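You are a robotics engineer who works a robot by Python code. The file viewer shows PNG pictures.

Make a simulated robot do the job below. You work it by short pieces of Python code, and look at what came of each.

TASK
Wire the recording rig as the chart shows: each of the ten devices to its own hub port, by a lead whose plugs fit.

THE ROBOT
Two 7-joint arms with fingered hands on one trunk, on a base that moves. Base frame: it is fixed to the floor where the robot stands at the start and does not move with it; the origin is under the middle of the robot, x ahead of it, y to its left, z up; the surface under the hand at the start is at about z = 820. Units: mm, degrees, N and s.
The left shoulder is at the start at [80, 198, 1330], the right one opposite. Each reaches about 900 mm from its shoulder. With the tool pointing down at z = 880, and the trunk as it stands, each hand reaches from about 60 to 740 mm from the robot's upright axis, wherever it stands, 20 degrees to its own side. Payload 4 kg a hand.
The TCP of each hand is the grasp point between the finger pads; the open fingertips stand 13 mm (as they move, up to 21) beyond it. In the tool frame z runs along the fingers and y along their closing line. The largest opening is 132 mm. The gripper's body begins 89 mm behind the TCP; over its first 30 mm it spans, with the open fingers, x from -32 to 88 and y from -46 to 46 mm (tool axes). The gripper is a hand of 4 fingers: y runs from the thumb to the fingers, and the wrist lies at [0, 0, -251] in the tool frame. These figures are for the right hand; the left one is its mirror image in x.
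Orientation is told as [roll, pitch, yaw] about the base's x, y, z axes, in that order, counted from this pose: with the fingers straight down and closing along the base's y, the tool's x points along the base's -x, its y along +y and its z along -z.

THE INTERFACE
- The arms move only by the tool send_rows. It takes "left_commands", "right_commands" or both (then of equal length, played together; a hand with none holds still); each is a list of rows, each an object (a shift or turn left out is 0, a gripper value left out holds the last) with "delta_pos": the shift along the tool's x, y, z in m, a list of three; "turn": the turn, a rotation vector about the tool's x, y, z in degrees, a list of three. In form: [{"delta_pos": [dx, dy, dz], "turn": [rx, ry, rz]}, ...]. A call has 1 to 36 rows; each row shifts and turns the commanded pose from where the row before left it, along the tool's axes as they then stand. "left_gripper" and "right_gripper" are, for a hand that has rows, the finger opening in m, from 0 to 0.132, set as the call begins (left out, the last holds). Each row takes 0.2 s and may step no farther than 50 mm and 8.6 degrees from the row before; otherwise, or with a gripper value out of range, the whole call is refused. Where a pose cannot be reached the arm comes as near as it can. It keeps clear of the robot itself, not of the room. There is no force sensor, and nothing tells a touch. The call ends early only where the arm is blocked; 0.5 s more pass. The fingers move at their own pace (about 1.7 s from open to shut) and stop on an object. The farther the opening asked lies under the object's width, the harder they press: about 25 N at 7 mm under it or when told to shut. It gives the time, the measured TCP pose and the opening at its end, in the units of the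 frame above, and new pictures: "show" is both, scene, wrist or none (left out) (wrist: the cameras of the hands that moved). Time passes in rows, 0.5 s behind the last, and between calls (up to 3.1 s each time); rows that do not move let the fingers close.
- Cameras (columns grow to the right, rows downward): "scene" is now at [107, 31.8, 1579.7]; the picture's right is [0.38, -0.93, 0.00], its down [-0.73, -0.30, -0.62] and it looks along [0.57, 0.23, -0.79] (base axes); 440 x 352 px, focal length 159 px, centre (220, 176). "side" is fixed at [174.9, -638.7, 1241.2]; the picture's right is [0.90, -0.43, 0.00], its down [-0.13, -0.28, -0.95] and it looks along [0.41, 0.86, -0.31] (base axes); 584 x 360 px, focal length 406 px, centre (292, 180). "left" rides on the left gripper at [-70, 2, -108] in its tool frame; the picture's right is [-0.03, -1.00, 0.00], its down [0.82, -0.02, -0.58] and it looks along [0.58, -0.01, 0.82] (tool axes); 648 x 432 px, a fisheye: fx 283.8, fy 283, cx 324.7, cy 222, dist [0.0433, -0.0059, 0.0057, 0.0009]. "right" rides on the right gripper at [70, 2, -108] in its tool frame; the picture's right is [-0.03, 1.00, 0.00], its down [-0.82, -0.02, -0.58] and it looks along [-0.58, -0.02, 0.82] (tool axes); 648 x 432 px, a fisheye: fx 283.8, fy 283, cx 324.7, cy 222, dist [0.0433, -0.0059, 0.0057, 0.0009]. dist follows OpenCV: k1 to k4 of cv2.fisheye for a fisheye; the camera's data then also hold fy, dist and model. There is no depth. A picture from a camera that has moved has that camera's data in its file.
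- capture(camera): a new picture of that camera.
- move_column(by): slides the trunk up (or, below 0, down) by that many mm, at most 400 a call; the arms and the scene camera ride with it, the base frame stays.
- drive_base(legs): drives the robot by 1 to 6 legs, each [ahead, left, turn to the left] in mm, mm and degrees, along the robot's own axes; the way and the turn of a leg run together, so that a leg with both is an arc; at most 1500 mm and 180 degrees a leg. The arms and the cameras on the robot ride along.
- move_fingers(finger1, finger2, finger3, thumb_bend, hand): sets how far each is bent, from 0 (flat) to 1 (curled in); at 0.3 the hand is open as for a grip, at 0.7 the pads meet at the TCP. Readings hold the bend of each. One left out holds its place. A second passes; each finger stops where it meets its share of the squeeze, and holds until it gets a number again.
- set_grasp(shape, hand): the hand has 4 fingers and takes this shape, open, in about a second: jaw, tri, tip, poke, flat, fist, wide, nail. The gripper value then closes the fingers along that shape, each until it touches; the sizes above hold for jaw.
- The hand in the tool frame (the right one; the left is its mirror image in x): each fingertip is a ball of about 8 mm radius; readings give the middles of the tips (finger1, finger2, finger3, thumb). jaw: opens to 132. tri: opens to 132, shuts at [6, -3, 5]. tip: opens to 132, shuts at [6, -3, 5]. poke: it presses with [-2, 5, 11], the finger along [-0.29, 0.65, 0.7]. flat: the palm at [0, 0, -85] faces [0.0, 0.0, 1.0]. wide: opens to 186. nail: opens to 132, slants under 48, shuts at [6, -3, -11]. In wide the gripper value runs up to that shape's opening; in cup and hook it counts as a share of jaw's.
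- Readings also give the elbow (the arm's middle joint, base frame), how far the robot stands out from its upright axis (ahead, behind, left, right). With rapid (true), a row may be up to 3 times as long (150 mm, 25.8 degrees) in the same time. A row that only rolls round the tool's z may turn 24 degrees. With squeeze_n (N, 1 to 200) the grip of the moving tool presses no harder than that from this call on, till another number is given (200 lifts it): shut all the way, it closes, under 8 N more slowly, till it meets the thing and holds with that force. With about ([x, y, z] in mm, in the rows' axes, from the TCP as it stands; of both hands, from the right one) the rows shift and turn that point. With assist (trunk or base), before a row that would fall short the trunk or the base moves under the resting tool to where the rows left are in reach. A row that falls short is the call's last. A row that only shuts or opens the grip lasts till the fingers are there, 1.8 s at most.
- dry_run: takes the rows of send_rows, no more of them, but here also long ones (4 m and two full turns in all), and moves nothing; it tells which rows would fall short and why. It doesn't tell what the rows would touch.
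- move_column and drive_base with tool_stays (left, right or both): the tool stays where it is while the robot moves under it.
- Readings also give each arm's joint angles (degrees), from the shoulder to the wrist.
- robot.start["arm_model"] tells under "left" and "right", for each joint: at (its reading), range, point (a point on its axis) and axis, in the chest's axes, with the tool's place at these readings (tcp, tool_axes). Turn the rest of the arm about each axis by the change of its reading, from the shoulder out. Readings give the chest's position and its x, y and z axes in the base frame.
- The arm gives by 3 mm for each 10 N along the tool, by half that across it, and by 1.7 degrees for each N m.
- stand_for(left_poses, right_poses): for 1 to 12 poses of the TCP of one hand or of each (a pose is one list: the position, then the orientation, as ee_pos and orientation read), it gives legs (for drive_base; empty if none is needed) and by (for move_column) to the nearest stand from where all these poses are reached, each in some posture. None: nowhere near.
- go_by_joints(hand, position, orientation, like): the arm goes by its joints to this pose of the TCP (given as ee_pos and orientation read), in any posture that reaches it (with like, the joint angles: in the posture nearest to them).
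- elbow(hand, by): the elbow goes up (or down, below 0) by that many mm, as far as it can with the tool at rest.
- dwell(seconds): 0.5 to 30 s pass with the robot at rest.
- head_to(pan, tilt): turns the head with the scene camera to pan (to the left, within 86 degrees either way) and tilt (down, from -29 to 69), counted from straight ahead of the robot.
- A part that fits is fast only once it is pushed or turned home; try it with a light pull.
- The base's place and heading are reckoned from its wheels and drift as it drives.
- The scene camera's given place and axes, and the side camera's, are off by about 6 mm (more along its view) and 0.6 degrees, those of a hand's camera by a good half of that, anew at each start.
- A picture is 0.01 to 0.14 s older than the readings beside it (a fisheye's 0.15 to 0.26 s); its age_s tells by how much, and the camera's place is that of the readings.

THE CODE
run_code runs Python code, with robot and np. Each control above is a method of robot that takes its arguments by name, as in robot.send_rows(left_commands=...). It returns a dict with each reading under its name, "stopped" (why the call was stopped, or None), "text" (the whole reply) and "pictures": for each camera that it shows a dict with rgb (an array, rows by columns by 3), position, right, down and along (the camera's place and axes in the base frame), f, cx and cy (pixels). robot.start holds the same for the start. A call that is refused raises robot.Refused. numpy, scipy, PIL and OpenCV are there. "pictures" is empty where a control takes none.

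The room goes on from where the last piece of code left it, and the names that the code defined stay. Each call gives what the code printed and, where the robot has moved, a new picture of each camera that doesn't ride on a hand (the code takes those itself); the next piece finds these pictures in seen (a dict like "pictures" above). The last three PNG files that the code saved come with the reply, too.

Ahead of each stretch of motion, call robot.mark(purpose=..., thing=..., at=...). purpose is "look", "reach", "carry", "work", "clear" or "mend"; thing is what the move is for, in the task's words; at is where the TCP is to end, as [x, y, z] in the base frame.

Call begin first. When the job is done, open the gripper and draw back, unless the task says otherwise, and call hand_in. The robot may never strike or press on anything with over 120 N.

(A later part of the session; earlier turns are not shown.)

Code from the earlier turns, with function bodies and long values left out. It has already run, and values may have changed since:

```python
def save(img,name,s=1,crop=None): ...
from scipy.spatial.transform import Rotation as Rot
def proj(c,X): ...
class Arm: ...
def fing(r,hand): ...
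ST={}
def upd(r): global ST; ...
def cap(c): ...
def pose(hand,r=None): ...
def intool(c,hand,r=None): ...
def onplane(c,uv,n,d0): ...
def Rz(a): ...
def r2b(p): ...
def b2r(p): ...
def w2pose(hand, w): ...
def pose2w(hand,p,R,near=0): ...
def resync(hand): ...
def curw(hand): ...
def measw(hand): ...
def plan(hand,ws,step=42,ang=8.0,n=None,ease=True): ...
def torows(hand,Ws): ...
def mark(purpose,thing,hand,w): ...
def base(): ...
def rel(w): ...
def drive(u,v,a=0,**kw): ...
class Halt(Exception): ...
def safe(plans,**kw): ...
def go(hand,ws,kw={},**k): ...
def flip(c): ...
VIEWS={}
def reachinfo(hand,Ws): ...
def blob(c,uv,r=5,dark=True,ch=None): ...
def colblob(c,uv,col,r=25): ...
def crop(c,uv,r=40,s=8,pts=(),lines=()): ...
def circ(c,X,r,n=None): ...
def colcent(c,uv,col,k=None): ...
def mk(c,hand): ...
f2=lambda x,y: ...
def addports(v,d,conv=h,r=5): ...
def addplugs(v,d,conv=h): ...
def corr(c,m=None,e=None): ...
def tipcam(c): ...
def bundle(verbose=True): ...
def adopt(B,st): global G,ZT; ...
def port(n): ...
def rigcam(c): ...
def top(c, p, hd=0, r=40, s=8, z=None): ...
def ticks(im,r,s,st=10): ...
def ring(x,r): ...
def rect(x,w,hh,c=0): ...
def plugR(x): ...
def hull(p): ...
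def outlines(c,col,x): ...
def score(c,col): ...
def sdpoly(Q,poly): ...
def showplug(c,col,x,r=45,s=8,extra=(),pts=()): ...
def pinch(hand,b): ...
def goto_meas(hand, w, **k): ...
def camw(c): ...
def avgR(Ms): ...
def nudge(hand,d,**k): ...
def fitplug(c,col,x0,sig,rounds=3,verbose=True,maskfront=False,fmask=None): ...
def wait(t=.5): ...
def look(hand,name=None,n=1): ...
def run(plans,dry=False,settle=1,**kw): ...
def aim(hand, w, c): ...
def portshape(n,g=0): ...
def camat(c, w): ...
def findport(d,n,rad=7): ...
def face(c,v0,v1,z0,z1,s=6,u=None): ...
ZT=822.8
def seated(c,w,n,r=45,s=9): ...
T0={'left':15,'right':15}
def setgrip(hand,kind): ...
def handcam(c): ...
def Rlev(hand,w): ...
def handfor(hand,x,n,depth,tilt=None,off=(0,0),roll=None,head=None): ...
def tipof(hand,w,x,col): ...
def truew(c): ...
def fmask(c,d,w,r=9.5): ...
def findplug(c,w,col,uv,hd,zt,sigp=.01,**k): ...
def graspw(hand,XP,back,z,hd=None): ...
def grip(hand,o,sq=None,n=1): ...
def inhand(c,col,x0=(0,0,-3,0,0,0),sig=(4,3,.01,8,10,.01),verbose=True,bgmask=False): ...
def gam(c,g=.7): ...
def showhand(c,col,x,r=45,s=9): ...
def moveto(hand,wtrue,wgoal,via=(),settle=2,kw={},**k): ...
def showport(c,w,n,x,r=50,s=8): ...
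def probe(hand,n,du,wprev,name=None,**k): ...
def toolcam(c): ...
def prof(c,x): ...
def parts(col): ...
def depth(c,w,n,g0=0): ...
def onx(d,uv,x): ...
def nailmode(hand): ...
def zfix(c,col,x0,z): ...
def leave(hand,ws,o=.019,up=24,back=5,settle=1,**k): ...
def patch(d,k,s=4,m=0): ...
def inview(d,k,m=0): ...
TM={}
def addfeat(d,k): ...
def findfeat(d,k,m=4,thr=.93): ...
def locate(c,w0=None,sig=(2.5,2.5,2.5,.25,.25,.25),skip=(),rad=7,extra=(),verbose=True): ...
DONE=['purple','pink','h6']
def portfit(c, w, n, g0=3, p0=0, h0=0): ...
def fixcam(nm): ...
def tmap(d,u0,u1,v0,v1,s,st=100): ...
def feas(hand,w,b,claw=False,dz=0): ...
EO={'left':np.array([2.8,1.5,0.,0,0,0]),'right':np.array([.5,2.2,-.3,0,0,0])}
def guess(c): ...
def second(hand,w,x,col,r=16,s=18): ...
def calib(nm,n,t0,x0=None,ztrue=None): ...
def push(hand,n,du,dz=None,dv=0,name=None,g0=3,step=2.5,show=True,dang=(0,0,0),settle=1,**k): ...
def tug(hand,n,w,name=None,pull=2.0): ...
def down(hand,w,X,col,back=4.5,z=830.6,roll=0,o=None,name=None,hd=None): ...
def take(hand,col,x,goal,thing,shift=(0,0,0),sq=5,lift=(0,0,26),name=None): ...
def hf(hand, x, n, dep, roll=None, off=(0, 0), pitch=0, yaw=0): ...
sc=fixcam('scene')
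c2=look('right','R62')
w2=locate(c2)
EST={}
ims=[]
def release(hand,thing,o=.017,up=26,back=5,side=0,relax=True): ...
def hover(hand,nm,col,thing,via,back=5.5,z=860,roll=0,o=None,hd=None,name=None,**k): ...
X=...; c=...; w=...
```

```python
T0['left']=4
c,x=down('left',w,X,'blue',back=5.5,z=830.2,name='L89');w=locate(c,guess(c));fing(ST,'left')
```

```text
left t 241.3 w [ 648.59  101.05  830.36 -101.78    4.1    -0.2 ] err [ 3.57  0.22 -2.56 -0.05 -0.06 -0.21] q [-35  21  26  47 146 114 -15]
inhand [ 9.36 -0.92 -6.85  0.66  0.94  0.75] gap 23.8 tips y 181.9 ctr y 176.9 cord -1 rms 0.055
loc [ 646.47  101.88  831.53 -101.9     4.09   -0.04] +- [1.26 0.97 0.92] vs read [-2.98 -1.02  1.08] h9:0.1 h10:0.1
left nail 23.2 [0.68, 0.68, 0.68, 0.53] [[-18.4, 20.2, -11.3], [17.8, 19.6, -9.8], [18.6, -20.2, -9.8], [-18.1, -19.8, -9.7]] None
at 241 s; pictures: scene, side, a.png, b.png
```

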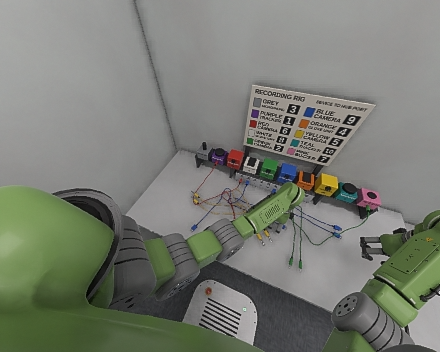

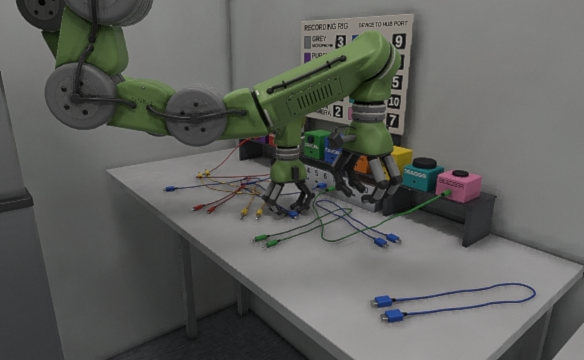

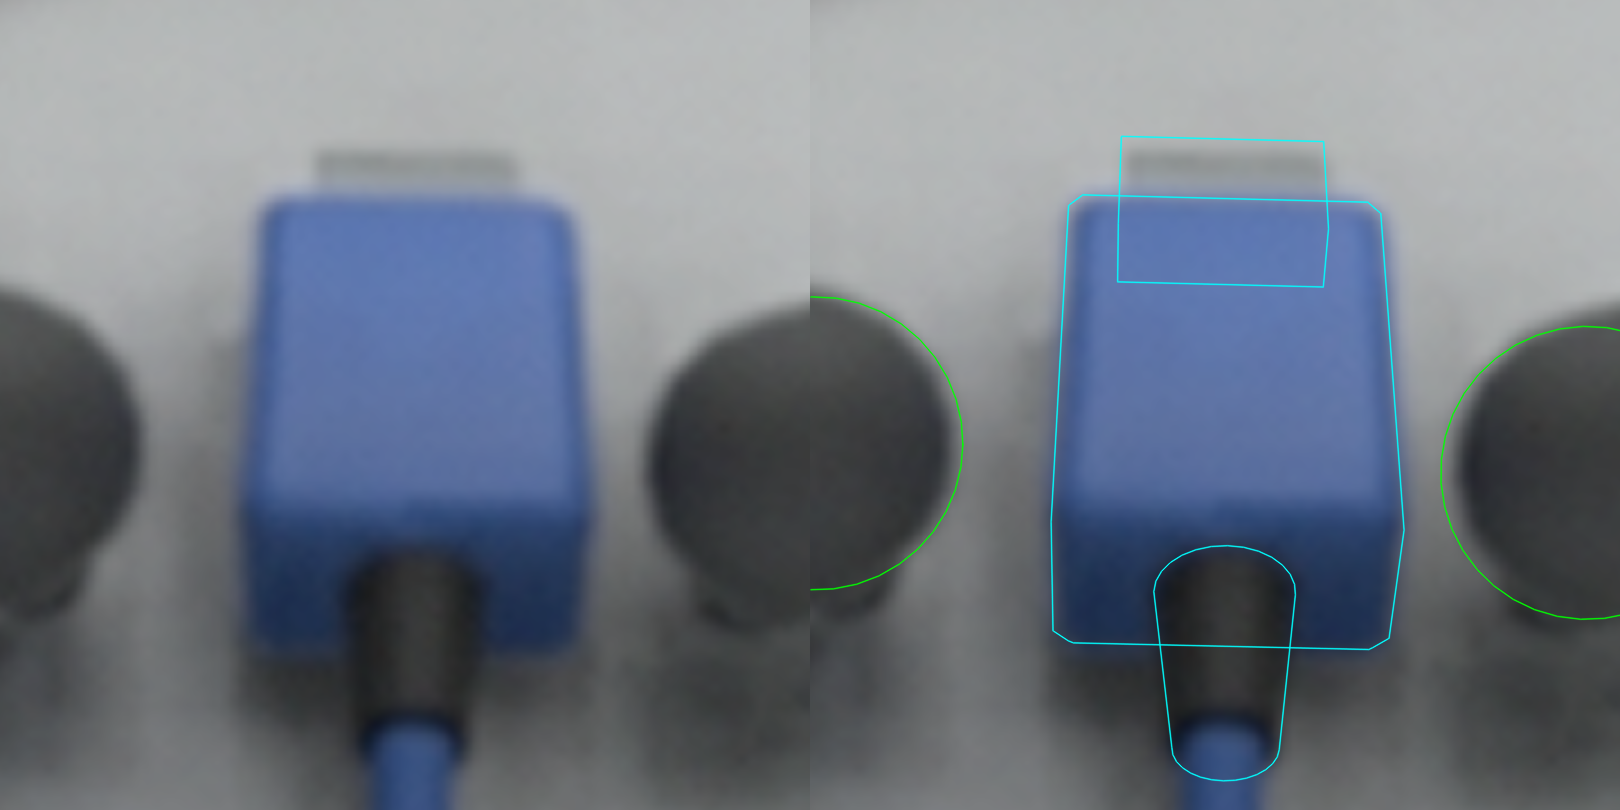

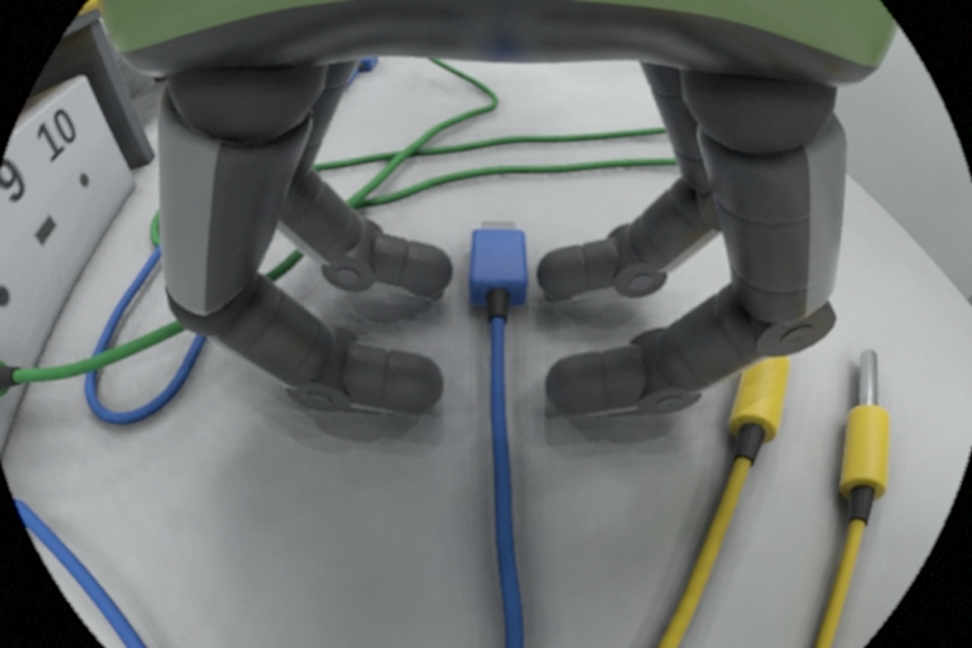

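```python
c,x=take('left','blue',x+[-2.5,0,3,0,0,0],'red','blue lead plug to the red camera',shift=(2.5,-.6,-3.2),sq=12,lift=(0,0,30),name='L90')
w=locate(c,guess(c))
```

```text
left t 242.0 w [ 645.4    99.44  829.73 -101.77    4.     -0.1 ] err [ 1.48  0.94  0.01 -0.04 -0.16 -0.11] q [-35  21  26  47 147 113 -14]
left t 242.7 w [ 646.81   98.89  830.93 -101.77    4.     -0.1 ] err [ 2.89  0.39  1.21 -0.04 -0.16 -0.11] q [-35  22  26  47 147 113 -14]
left nail 15.1 [0.72, 0.71, 0.71, 0.57] [[-17.4, 14.3, -10.9], [17.8, 15.9, -9.4], [17.7, -16.3, -9.8], [-17.7, -15.7, -11.2]] None
left t 244.3 w [ 644.38   98.98  858.86 -101.78    4.1    -0.2 ] err [ 0.46  0.49 -0.86 -0.05 -0.06 -0.21] q [-35  20  30  48 143 119 -17]
left nail 3.4 [0.75, 0.72, 0.72, 0.61] [[-18.0, 5.4, -9.1], [17.6, 13.9, -11.2], [18.1, -15.4, -11.6], [-17.8, -8.6, -10.5]] None
inhand [ 6.73  0.23 -2.8  -0.12  4.07  0.12] gap 15.7 tips y 175.4 ctr y 174.5 cord -5 rms 0.05
loc [ 643.99   98.75  857.26 -101.91    4.04   -0.1 ] +- [0.7  0.55 0.85] vs read [-3.45 -1.65 -0.73] h8:0.0 h9:0.1 h10:0.0 d10:0.1
at 245 s; pictures: scene, side, a.png, b.png
```

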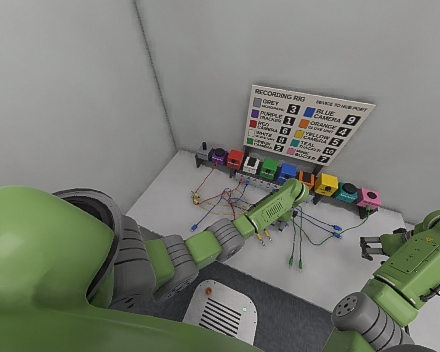

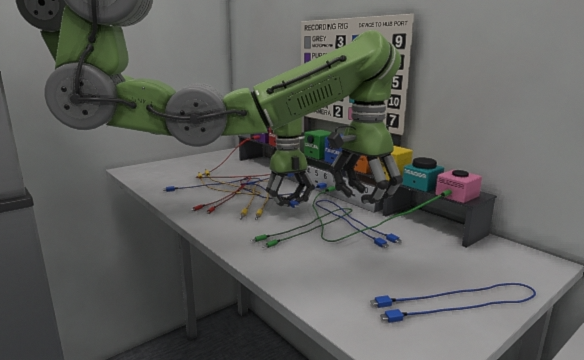

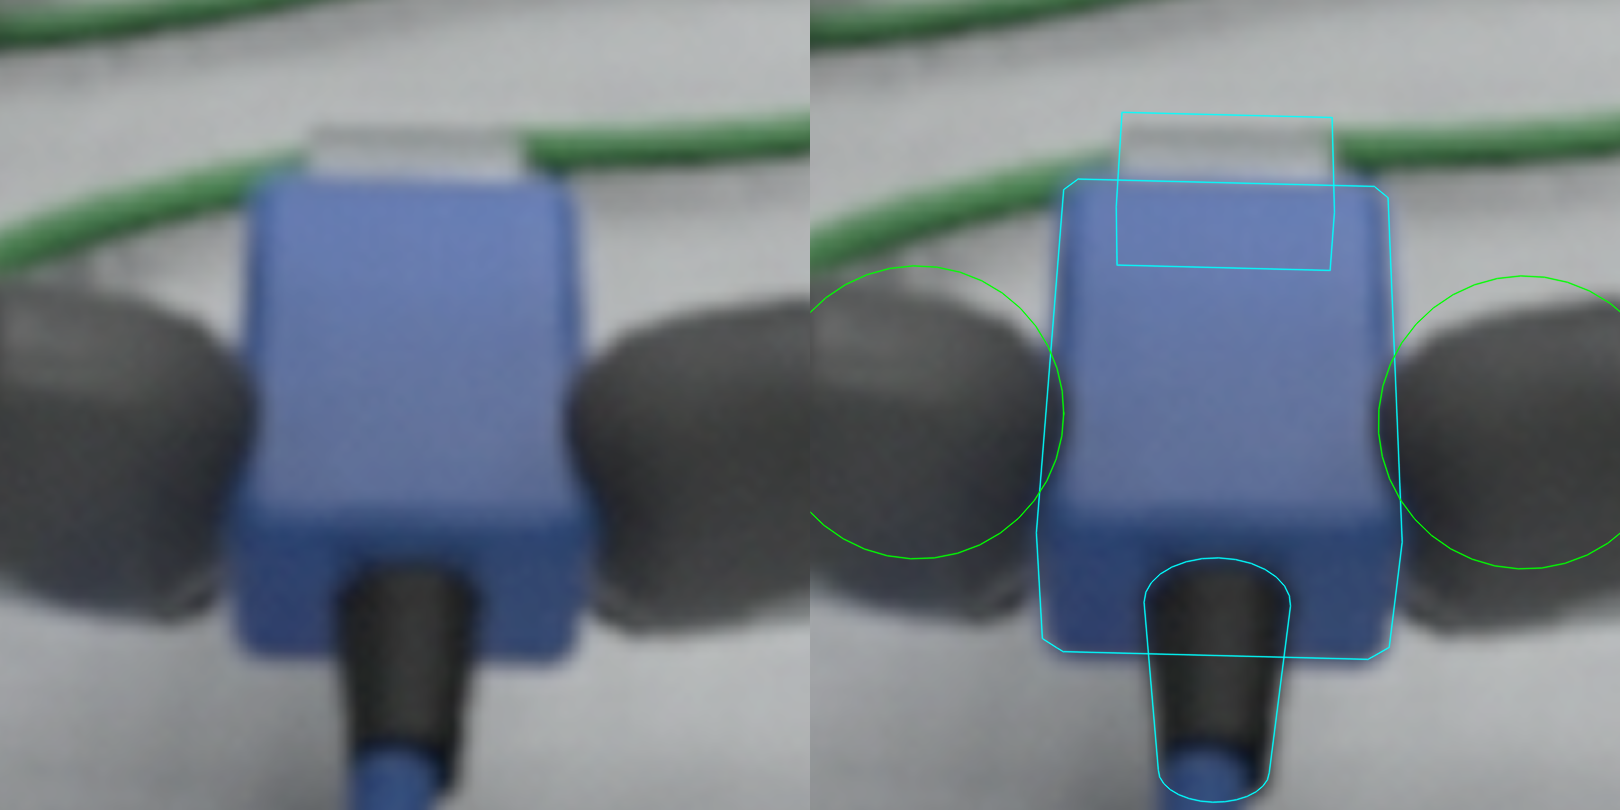

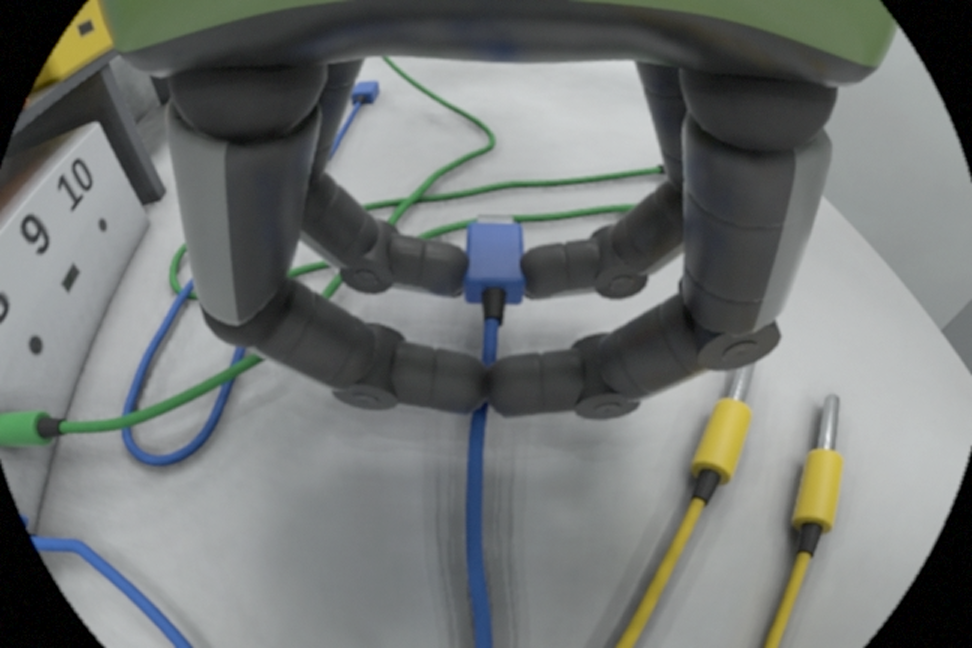

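```python
xa=x.copy();xa[4]-=1.2
wg=hf('left',xa,'red',-13,roll=0);wg[4]=max(wg[4],2);print(wg,feas('left',wg,base()[0]))
EO['left'][:3]=[3,2,-1.5]
go('left',[[650,150,905,-80,4,0],[680,300,945,-35,3,0],[750,408,946,-3,2,0],wg-EO['left']],step=36,kw=dict(settle=1,left_gripper=0,squeeze_n=200));fing(ST,'left')
c=look('left','L91');w=locate(c,guess(c))
x=inhand(c,'blue',x,sig=(4,3,3,8,8,5));print(tipof('left',w,x,'blue')-port('red'),list(TM))
save(showport(c,w,'red',x),'a.png');save(gam(c)['rgb'],'b.png',1.5)
```

```text
[788.14 418.62 942.14   0.12   2.     0.  ] (np.float64(555.8481428978512), np.float64(-0.7627176213527166), np.float64(49.87883785517733))
left t 248.1 w [786.29 418.69 944.03  -0.06   1.7    0.2 ] err [ 1.15  2.06  0.39 -0.17 -0.3   0.2 ] q [ -2  27  28  56 126 139  37]
left nail 1.8 [0.76, 0.72, 0.72, 0.61] [[-18.0, 5.4, -9.1], [17.6, 13.9, -11.2], [18.1, -15.4, -11.6], [-18.2, -7.5, -10.0]] None
loc [791.37 419.61 943.17  -0.44   1.57   0.12] +- [0.12 0.12 0.13] vs read [2.29 0.24 0.63] h5:0.1 h8:0.2 green:0.1 red:0.1 grey:0.1 d4:0.2 d6:0.2 d7:0.3
inhand [ 5.99  0.42 -2.31  0.36  2.57  0.5 ] gap 15.4 tips y 175.0 ctr y 174.8 cord 5 rms 0.052
[-10.46   1.1    1.64] ['d1', 'd2', 'd3', 'd4', 'd5', 'd6', 'd7', 'd8', 'd9', 'd10', 'tpink', 'tteal']
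at 248 s; pictures: scene, side, a.png, b.png
```

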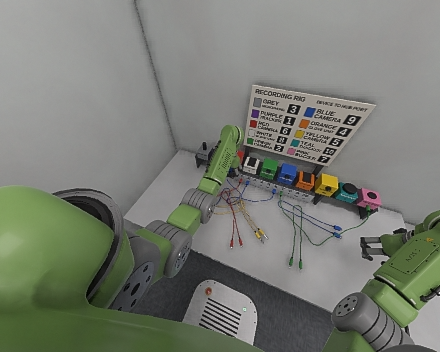

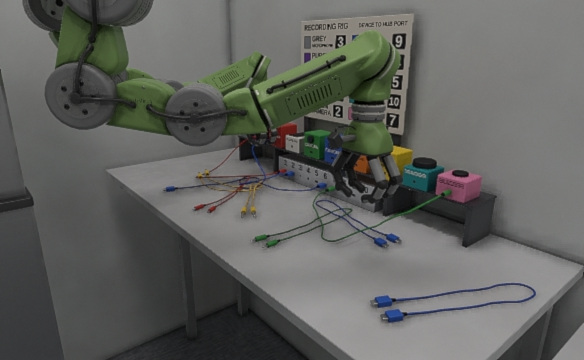

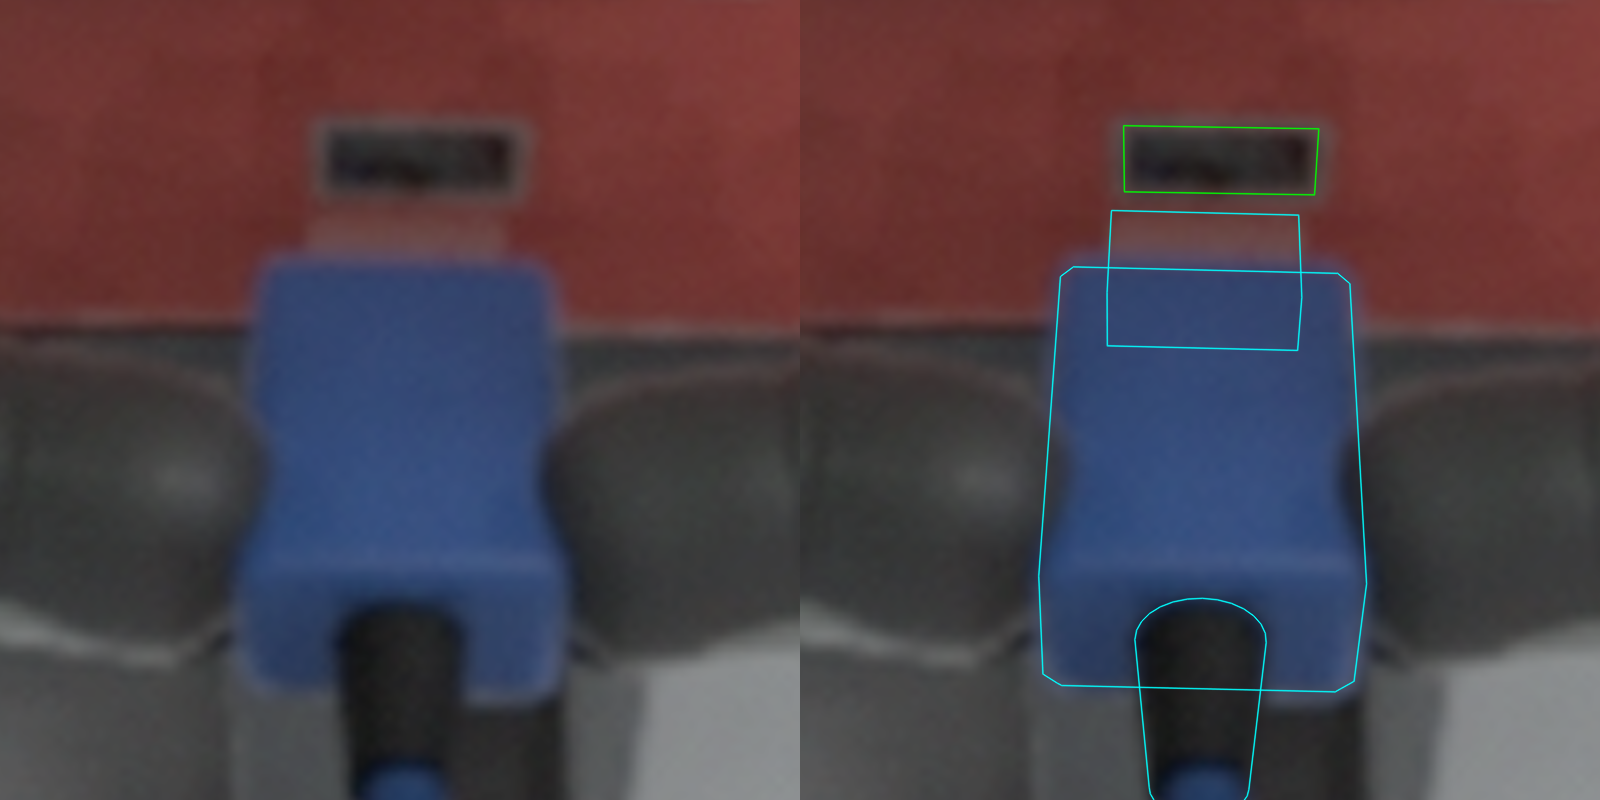

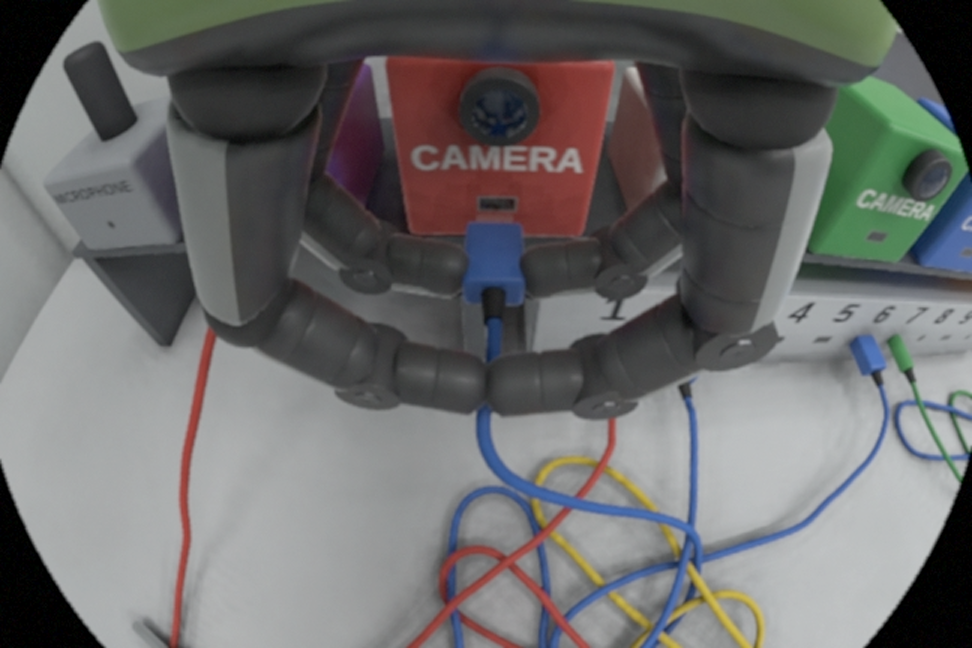

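```python
addfeat(camat(c,w),'tred')
xa=x+[.3,0,-.25,0,-1.2,0]
EO['left'][:3]=(w-curw('left'))[:3];print(EO['left'])
wg=hf('left',xa,'red',3.5,off=(0,.1));w1=hf('left',xa,'red',-2.5,off=(0,0));print(w1,wg)
mark('work','blue lead plug into the red camera','left',hf('left',xa,'red',8))
moveto('left',w,wg,via=[w1],step=3.5,ang=3,settle=1)
c=look('left','L92');w=locate(c,guess(c),skip=['red']);X=portfit(c,w,'red',4.5)
print('give',(w-curw('left')-EO['left'])[:3])
x2=inhand(c,'blue',x,sig=(4,3,3,8,8,5));print(tipof('left',w,x2,'blue')-port('red'))
save(showport(c,w,'red',x2),'a.png')
```

```text
[ 6.24  2.99 -0.47  0.    0.    0.  ]
[798.99 418.5  941.73  -0.36   2.63  -0.5 ] [804.99 418.5  941.83  -0.36   2.63  -0.5 ]
left t 249.5 w [800.24 417.1  941.17   0.11   2.8   -0.6 ] err [ 1.49  1.59 -1.13 -0.09 -0.27  0.03] q [ -1  30  25  54 130 135  41]
loc [803.23 418.45 940.65  -0.13   2.72  -0.53] +- [0.11 0.13 0.1 ] vs read [-2.86 -0.79 -0.39] h4:0.2 h5:0.1 h8:0.1 green:0.1 grey:0.1 tred:0.1 d4:0.3 d6:0.3
red gap 8.5 off [ 0.21 -0.01] yaw,pitch,roll [ 0.4 -1.1 -0.4]
give [-1.76 -0.05 -1.18]
inhand [ 6.22  0.46 -3.23  0.49  1.92  0.53] gap 15.3 tips y 174.5 ctr y 175.9 cord 1 rms 0.061
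[ 1.66  0.14 -1.5 ]
at 250 s; pictures: scene, side, a.png
```

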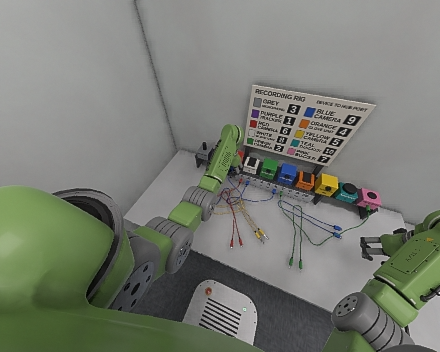

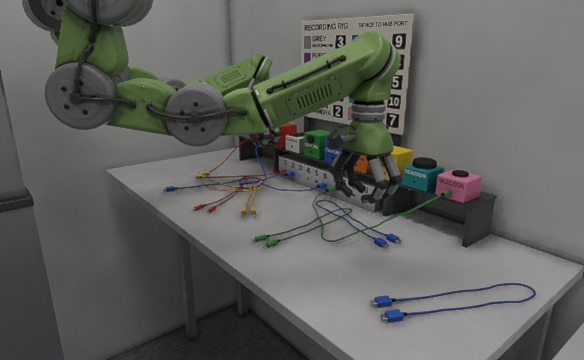

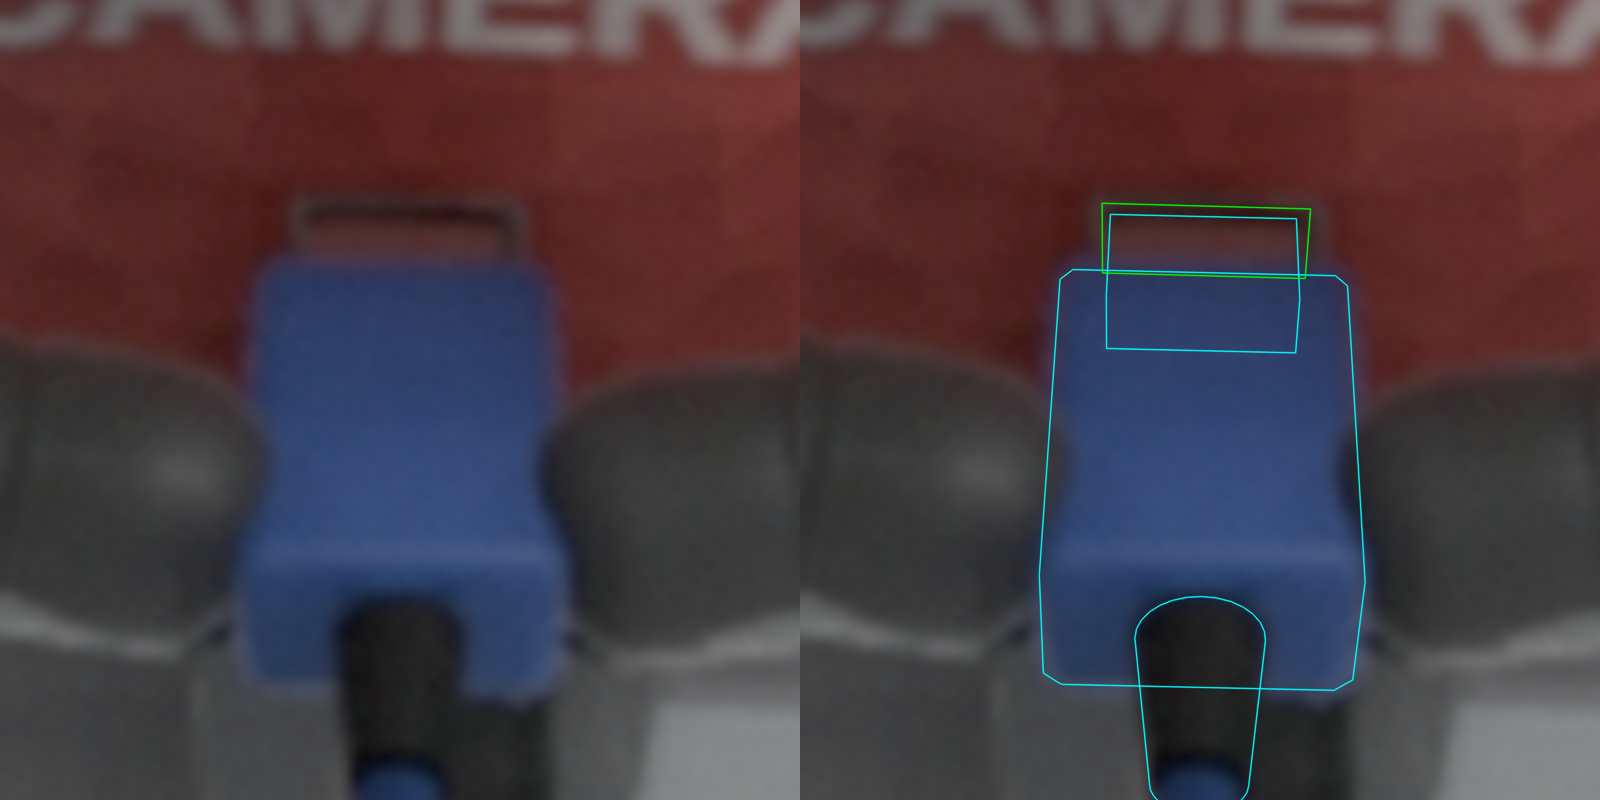

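```python
c,w,X=push('left','red',7,dz=2.3,name='L93',g0=3)
```

```text
left t 250.6 w [804.54 416.17 942.13   0.4    2.7   -0.7 ] err [-1.22  0.66 -2.46  0.21 -0.37 -0.07] q [ -1  32  24  53 131 134  41]
red gap 5.2 off [ 0.32 -0.03] yaw,pitch,roll [ 0.7 -1.5  0.1]
w [806.52 418.37 940.96  -0.04   2.66  -0.66] give [-5.5 -0.1 -3.2] ['h4', 'h5', 'h8', 'green', 'grey', 'd4', 'd6', 'tred'] [ 13.9 -15.4]
at 251 s; pictures: scene, side, a.png
```

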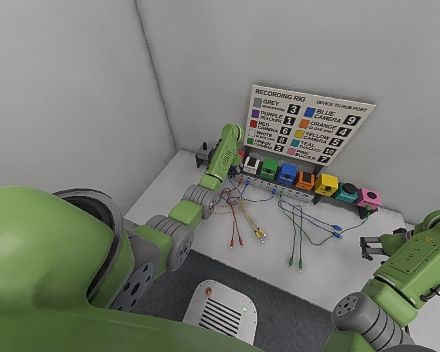

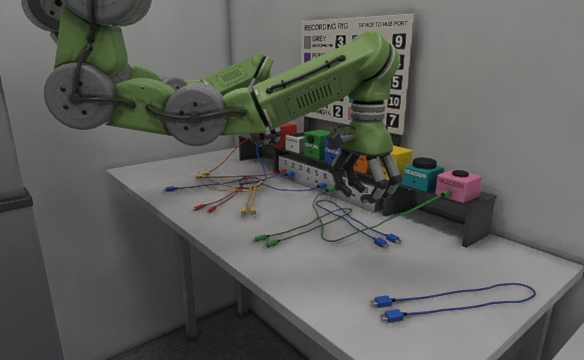

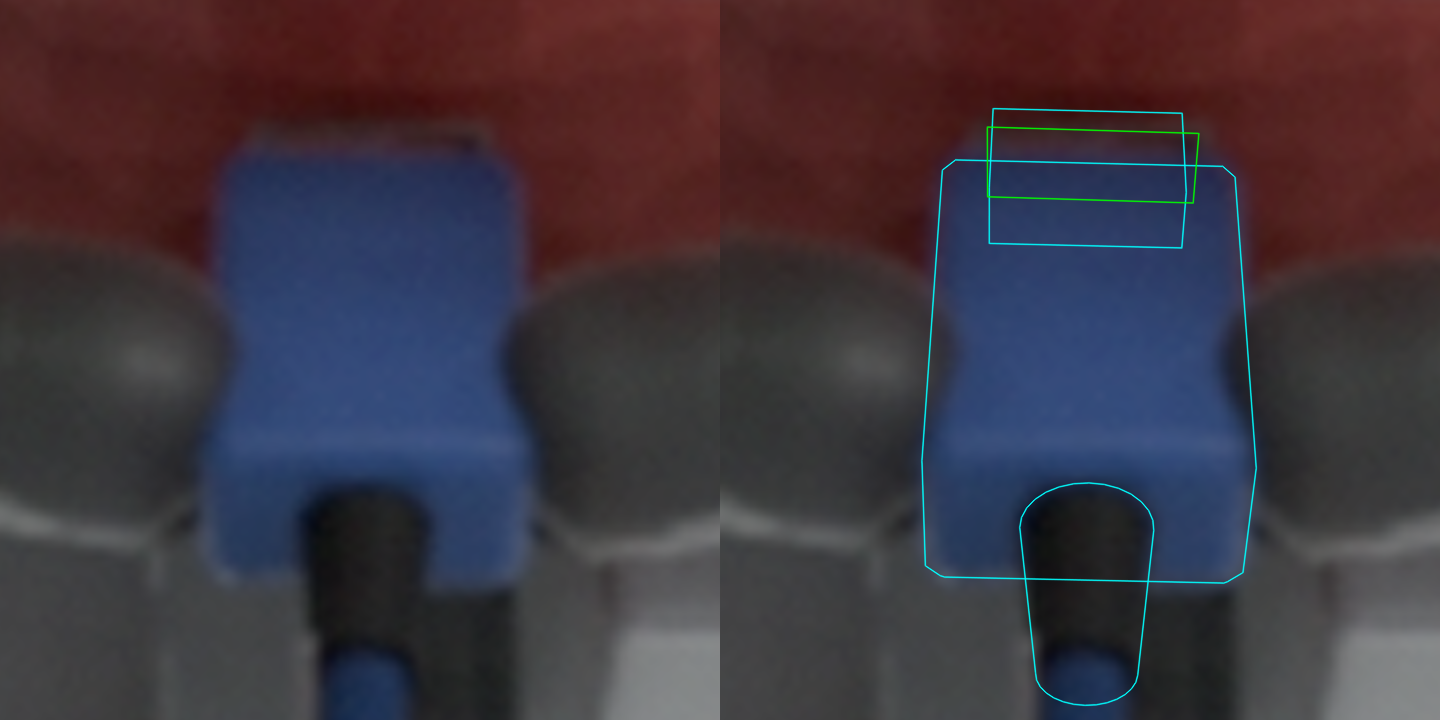

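```python
c,w,X=push('left','red',7.5,dz=1.6,dv=-.3,name='L94',g0=0)
```

```text
left t 252.1 w [808.86 415.74 940.93   0.4    2.7   -0.7 ] err [-4.4   0.52 -5.26  0.21 -0.37 -0.07] q [ -1  34  22  52 132 132  43]
red gap 0.4 off [ 0.19 -0.01] yaw,pitch,roll [ 0.4 -1.4  0.6]
w [811.95 418.31 941.06  -0.09   2.7   -0.72] give [-7.5  0.1 -4.7] ['h3', 'h4', 'h5', 'h8', 'green', 'grey', 'd4', 'd6', 'd7', 'tred'] [ 13.9 -15.4]
at 252 s; pictures: scene, side, a.png
```

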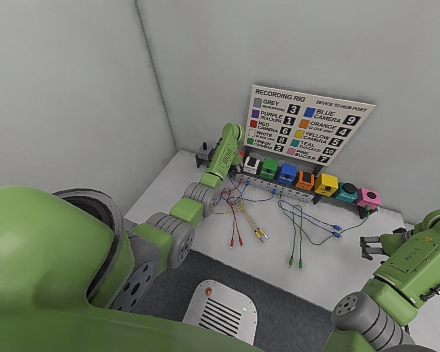

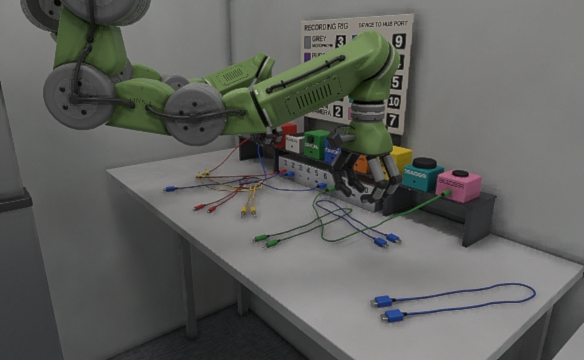

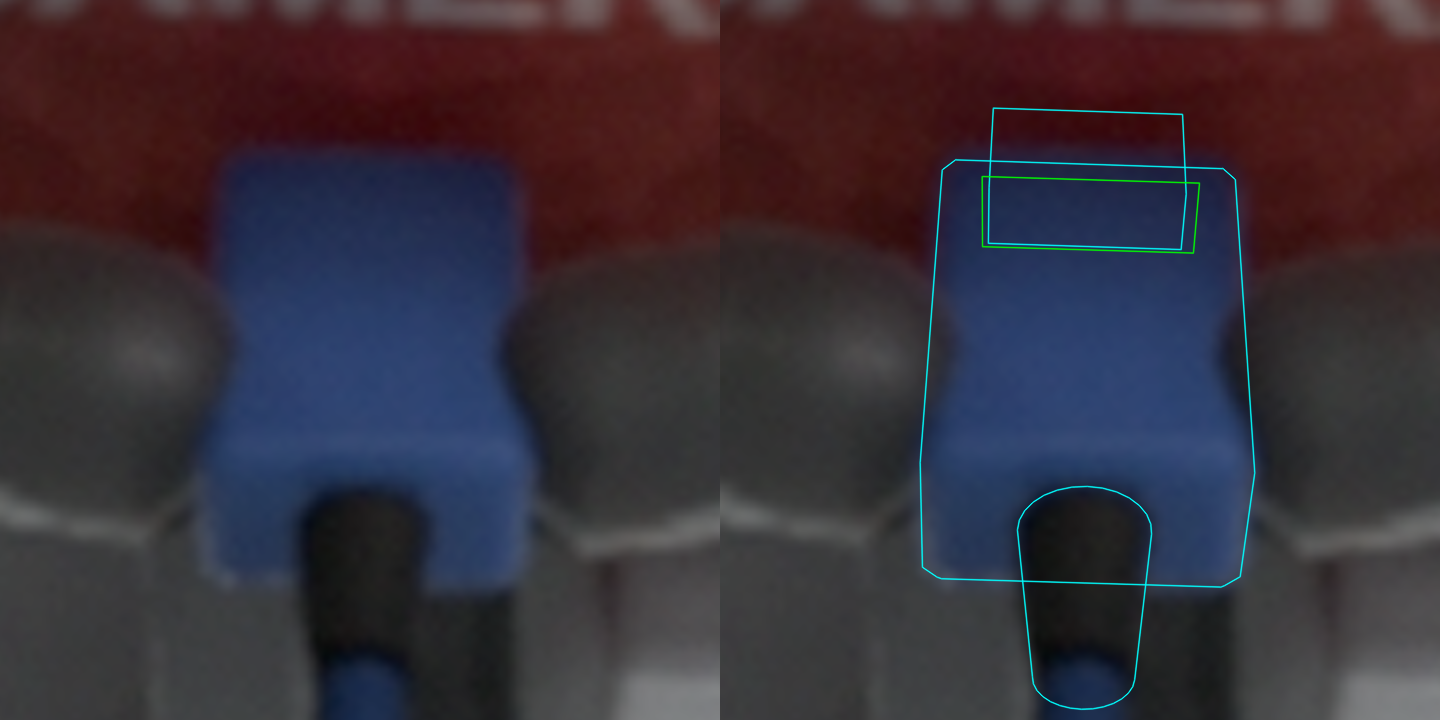

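```python
w_=w.copy()
c,w,X=push('left','red',2.2,dz=.9,name='L95',g0=0,settle=0);print('advanced',w-w_)
if w[0]-w_[0]<.7:
    c,w2,X=tug('left','red',w,'L96')
    save(showplug(gam(camat(c,w2)),'blue',X,45,8),'a.png');save(gam(c)['rgb'],'b.png',1.5)
```

```text
left t 252.7 w [810.08 416.41 941.27   0.51   2.5   -0.7 ] err [-5.37  1.19 -5.83  0.31 -0.57 -0.07] q [ -1  34  21  51 132 132  43]
red gap 0.2 off [ 0.19 -0.01] yaw,pitch,roll [ 0.5 -1.2  0.9]
w [812.54 418.22 941.18  -0.03   2.61  -0.74] give [-9.2  0.  -5.4] ['h3', 'h4', 'h5', 'h8', 'green', 'grey', 'd4', 'd6', 'tred'] [ 13.9 -15.4]
advanced [ 0.59 -0.08  0.11  0.06 -0.09 -0.02]
left t 253.9 w [808.62 417.12 939.56   0.21   3.1   -0.5 ] err [ 4.32  1.9  -1.29  0.01  0.03  0.13] q [ -1  32  23  54 131 133  42]
red gap 0.7 off [ 0.22 -0.01] yaw,pitch,roll [ 0.4 -0.2  1.2]
tug: hand moved [-1.08  0.26 -0.92] give [ 0.9  0.3 -0.1]
at 254 s; pictures: scene, side, a.png, b.png
```

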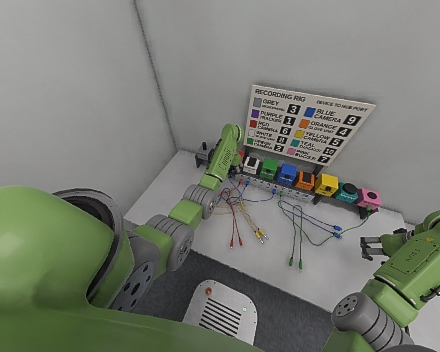

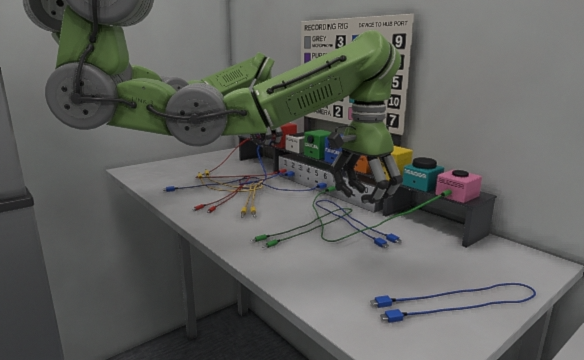

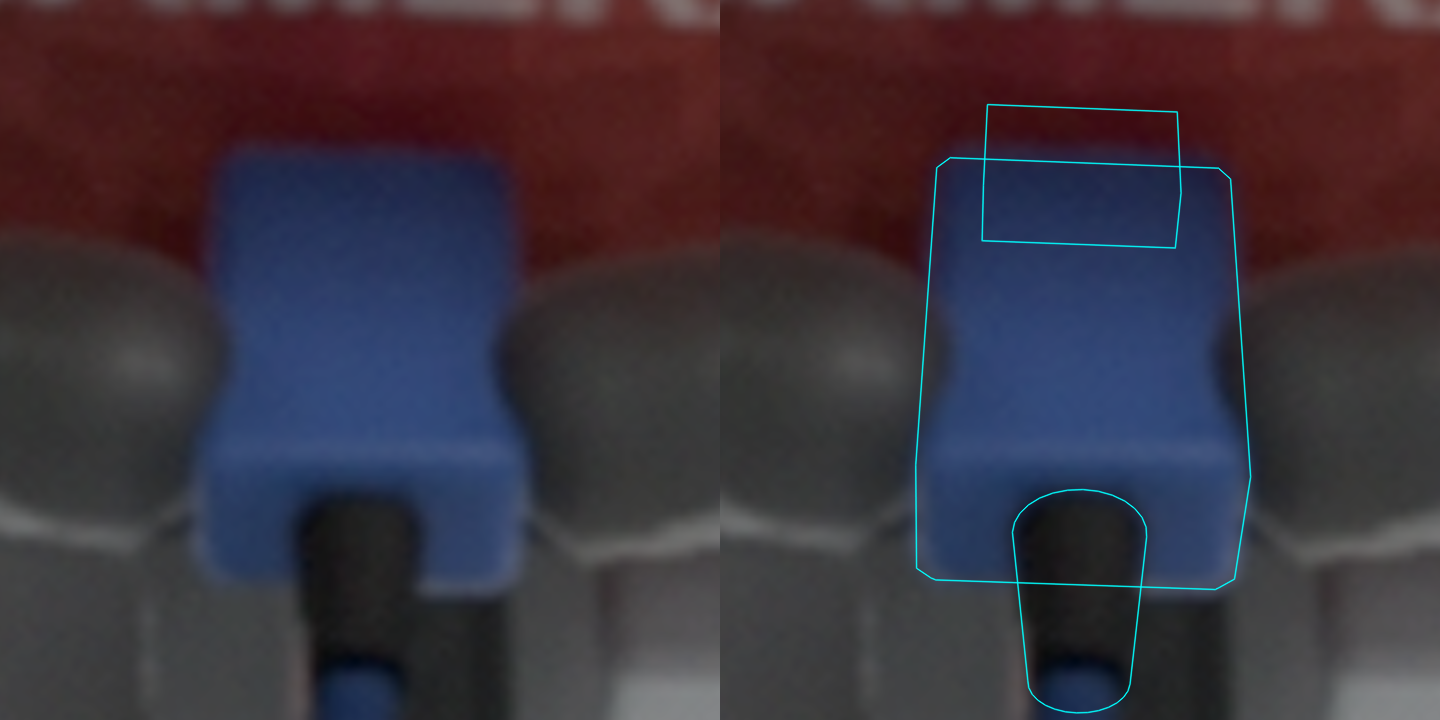

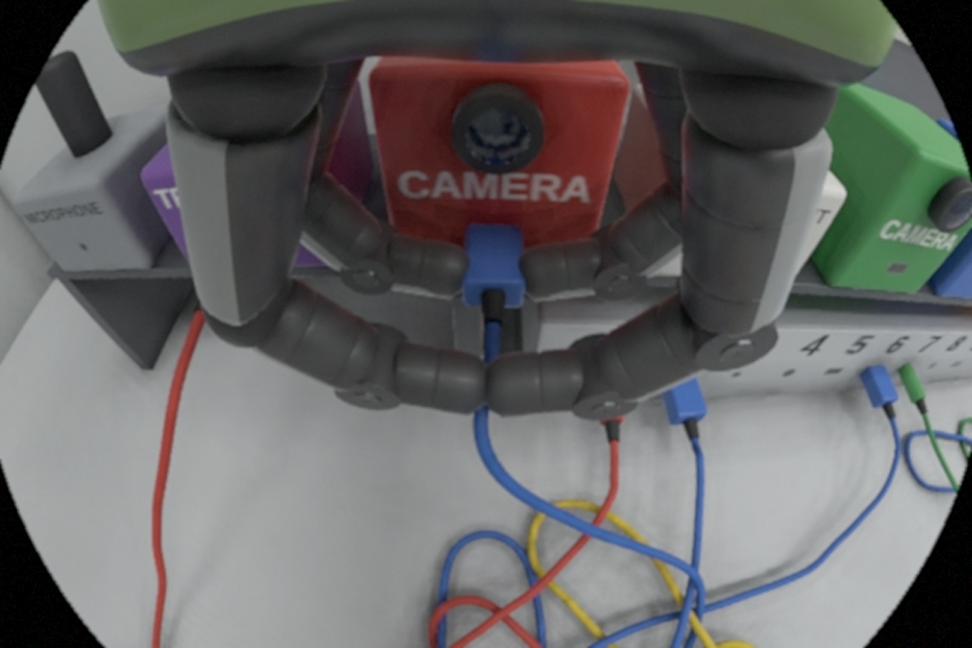

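```python
DONE.append('red')
ims=[]
for k in ['L88','L90','R62']:
    v=VIEWS[k];ims.append(tmap(camat(v,v['w']),580,830,-120,160,2.6,50))
save(np.hstack(ims[:2]),'a.png')
out=[]
for k,v in VIEWS.items():
    if 'w' in v and v['hand']=='right' and k>='R3' and len(k)==3: out.append((k,np.round(v['w'][:4]).astype(int).tolist()))
print(out)
print([(k,np.round(v['w'][:4]).astype(int).tolist()) for k,v in VIEWS.items() if 'w' in v and v['hand']=='left'])
sd=fixcam('side');save(crop(gam(sd),proj(sd,[700,20,825])[0],55,10),'b.png')
```

```text
[('R36', [808, -224, 939, 0]), ('R37', [794, 23, 862, -12]), ('R38', [801, 20, 832, -6]), ('R39', [801, 21, 832, -6]), ('R41', [795, 131, 857, 1]), ('R42', [807, 131, 855, 0]), ('R43', [810, 131, 854, 0]), ('R44', [817, 132, 853, 0]), ('R45', [817, 132, 853, 0]), ('R46', [817, 132, 854, 0]), ('R47', [808, 167, 874, 0]), ('R48', [806, 168, 851, 0]), ('R49', [808, 169, 850, 0]), ('R50', [808, 169, 851, 0]), ('R51', [810, 170, 852, -2]), ('R52', [812, 170, 852, -2]), ('R53', [813, 170, 852, -2]), ('R54', [691, -189, 979, 0]), ('R60', [597, -187, 981, 0]), ('R61', [601, -187, 980, 0]), ('R62', [602, -187, 979, 0])]
[('L10', [785, 357, 867, -1]), ('L14', [781, 367, 865, -27]), ('L22', [806, 361, 870, 1]), ('L25', [796, 362, 870, 1]), ('L32', [786, 511, 940, -1]), ('L34', [808, 511, 942, 0]), ('L35', [814, 511, 941, 0]), ('L36', [817, 509, 941, 0]), ('L39', [744, 399, 964, -20]), ('L60', [651, 400, 966, -20]), ('L66', [794, 324, 858, 0]), ('L67', [802, 323, 854, 0]), ('L68', [800, 321, 863, 0]), ('L69', [806, 324, 864, 0]), ('L70', [809, 324, 863, 0]), ('L71', [815, 324, 866, 0]), ('L72', [804, 322, 860, 1]), ('L73', [805, 321, 849, 1]), ('L74', [808, 321, 850, 0]), ('L75', [810, 321, 850, 0]), ('L76', [810, 322, 850, 0]), ('L77', [786, 369, 864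, -30]), ('L78', [787, 369, 835, -31]), ('L79', [787, 369, 835, -31]), ('L80', [787, 370, 836, -31]), ('L81', [787, 371, 836, -23]), ('L82', [785, 370, 831, -26]), ('L83', [785, 370, 852, -26]), ('L84', [795, 360, 854, 4]), ('L85', [802, 361, 852, 2]), ('L86', [810, 361, 852, 2]), ('L87', [810, 361, 852, 2]), ('L88', [642, 98, 859, -105]), ('L89', [646, 102, 832, -102]), ('L90', [644, 99, 857, -102]), ('L91', [791, 420, 943, 0]), ('L92', [803, 418, 941, 0]), ('L93', [807, 418, 941, 0]), ('L94', [812, 418, 941, 0]), ('L95', [813, 418, 941, 0]), ('L96', [811, 418, 940, 0])]
at 254 s; pictures: a.png, b.png
```

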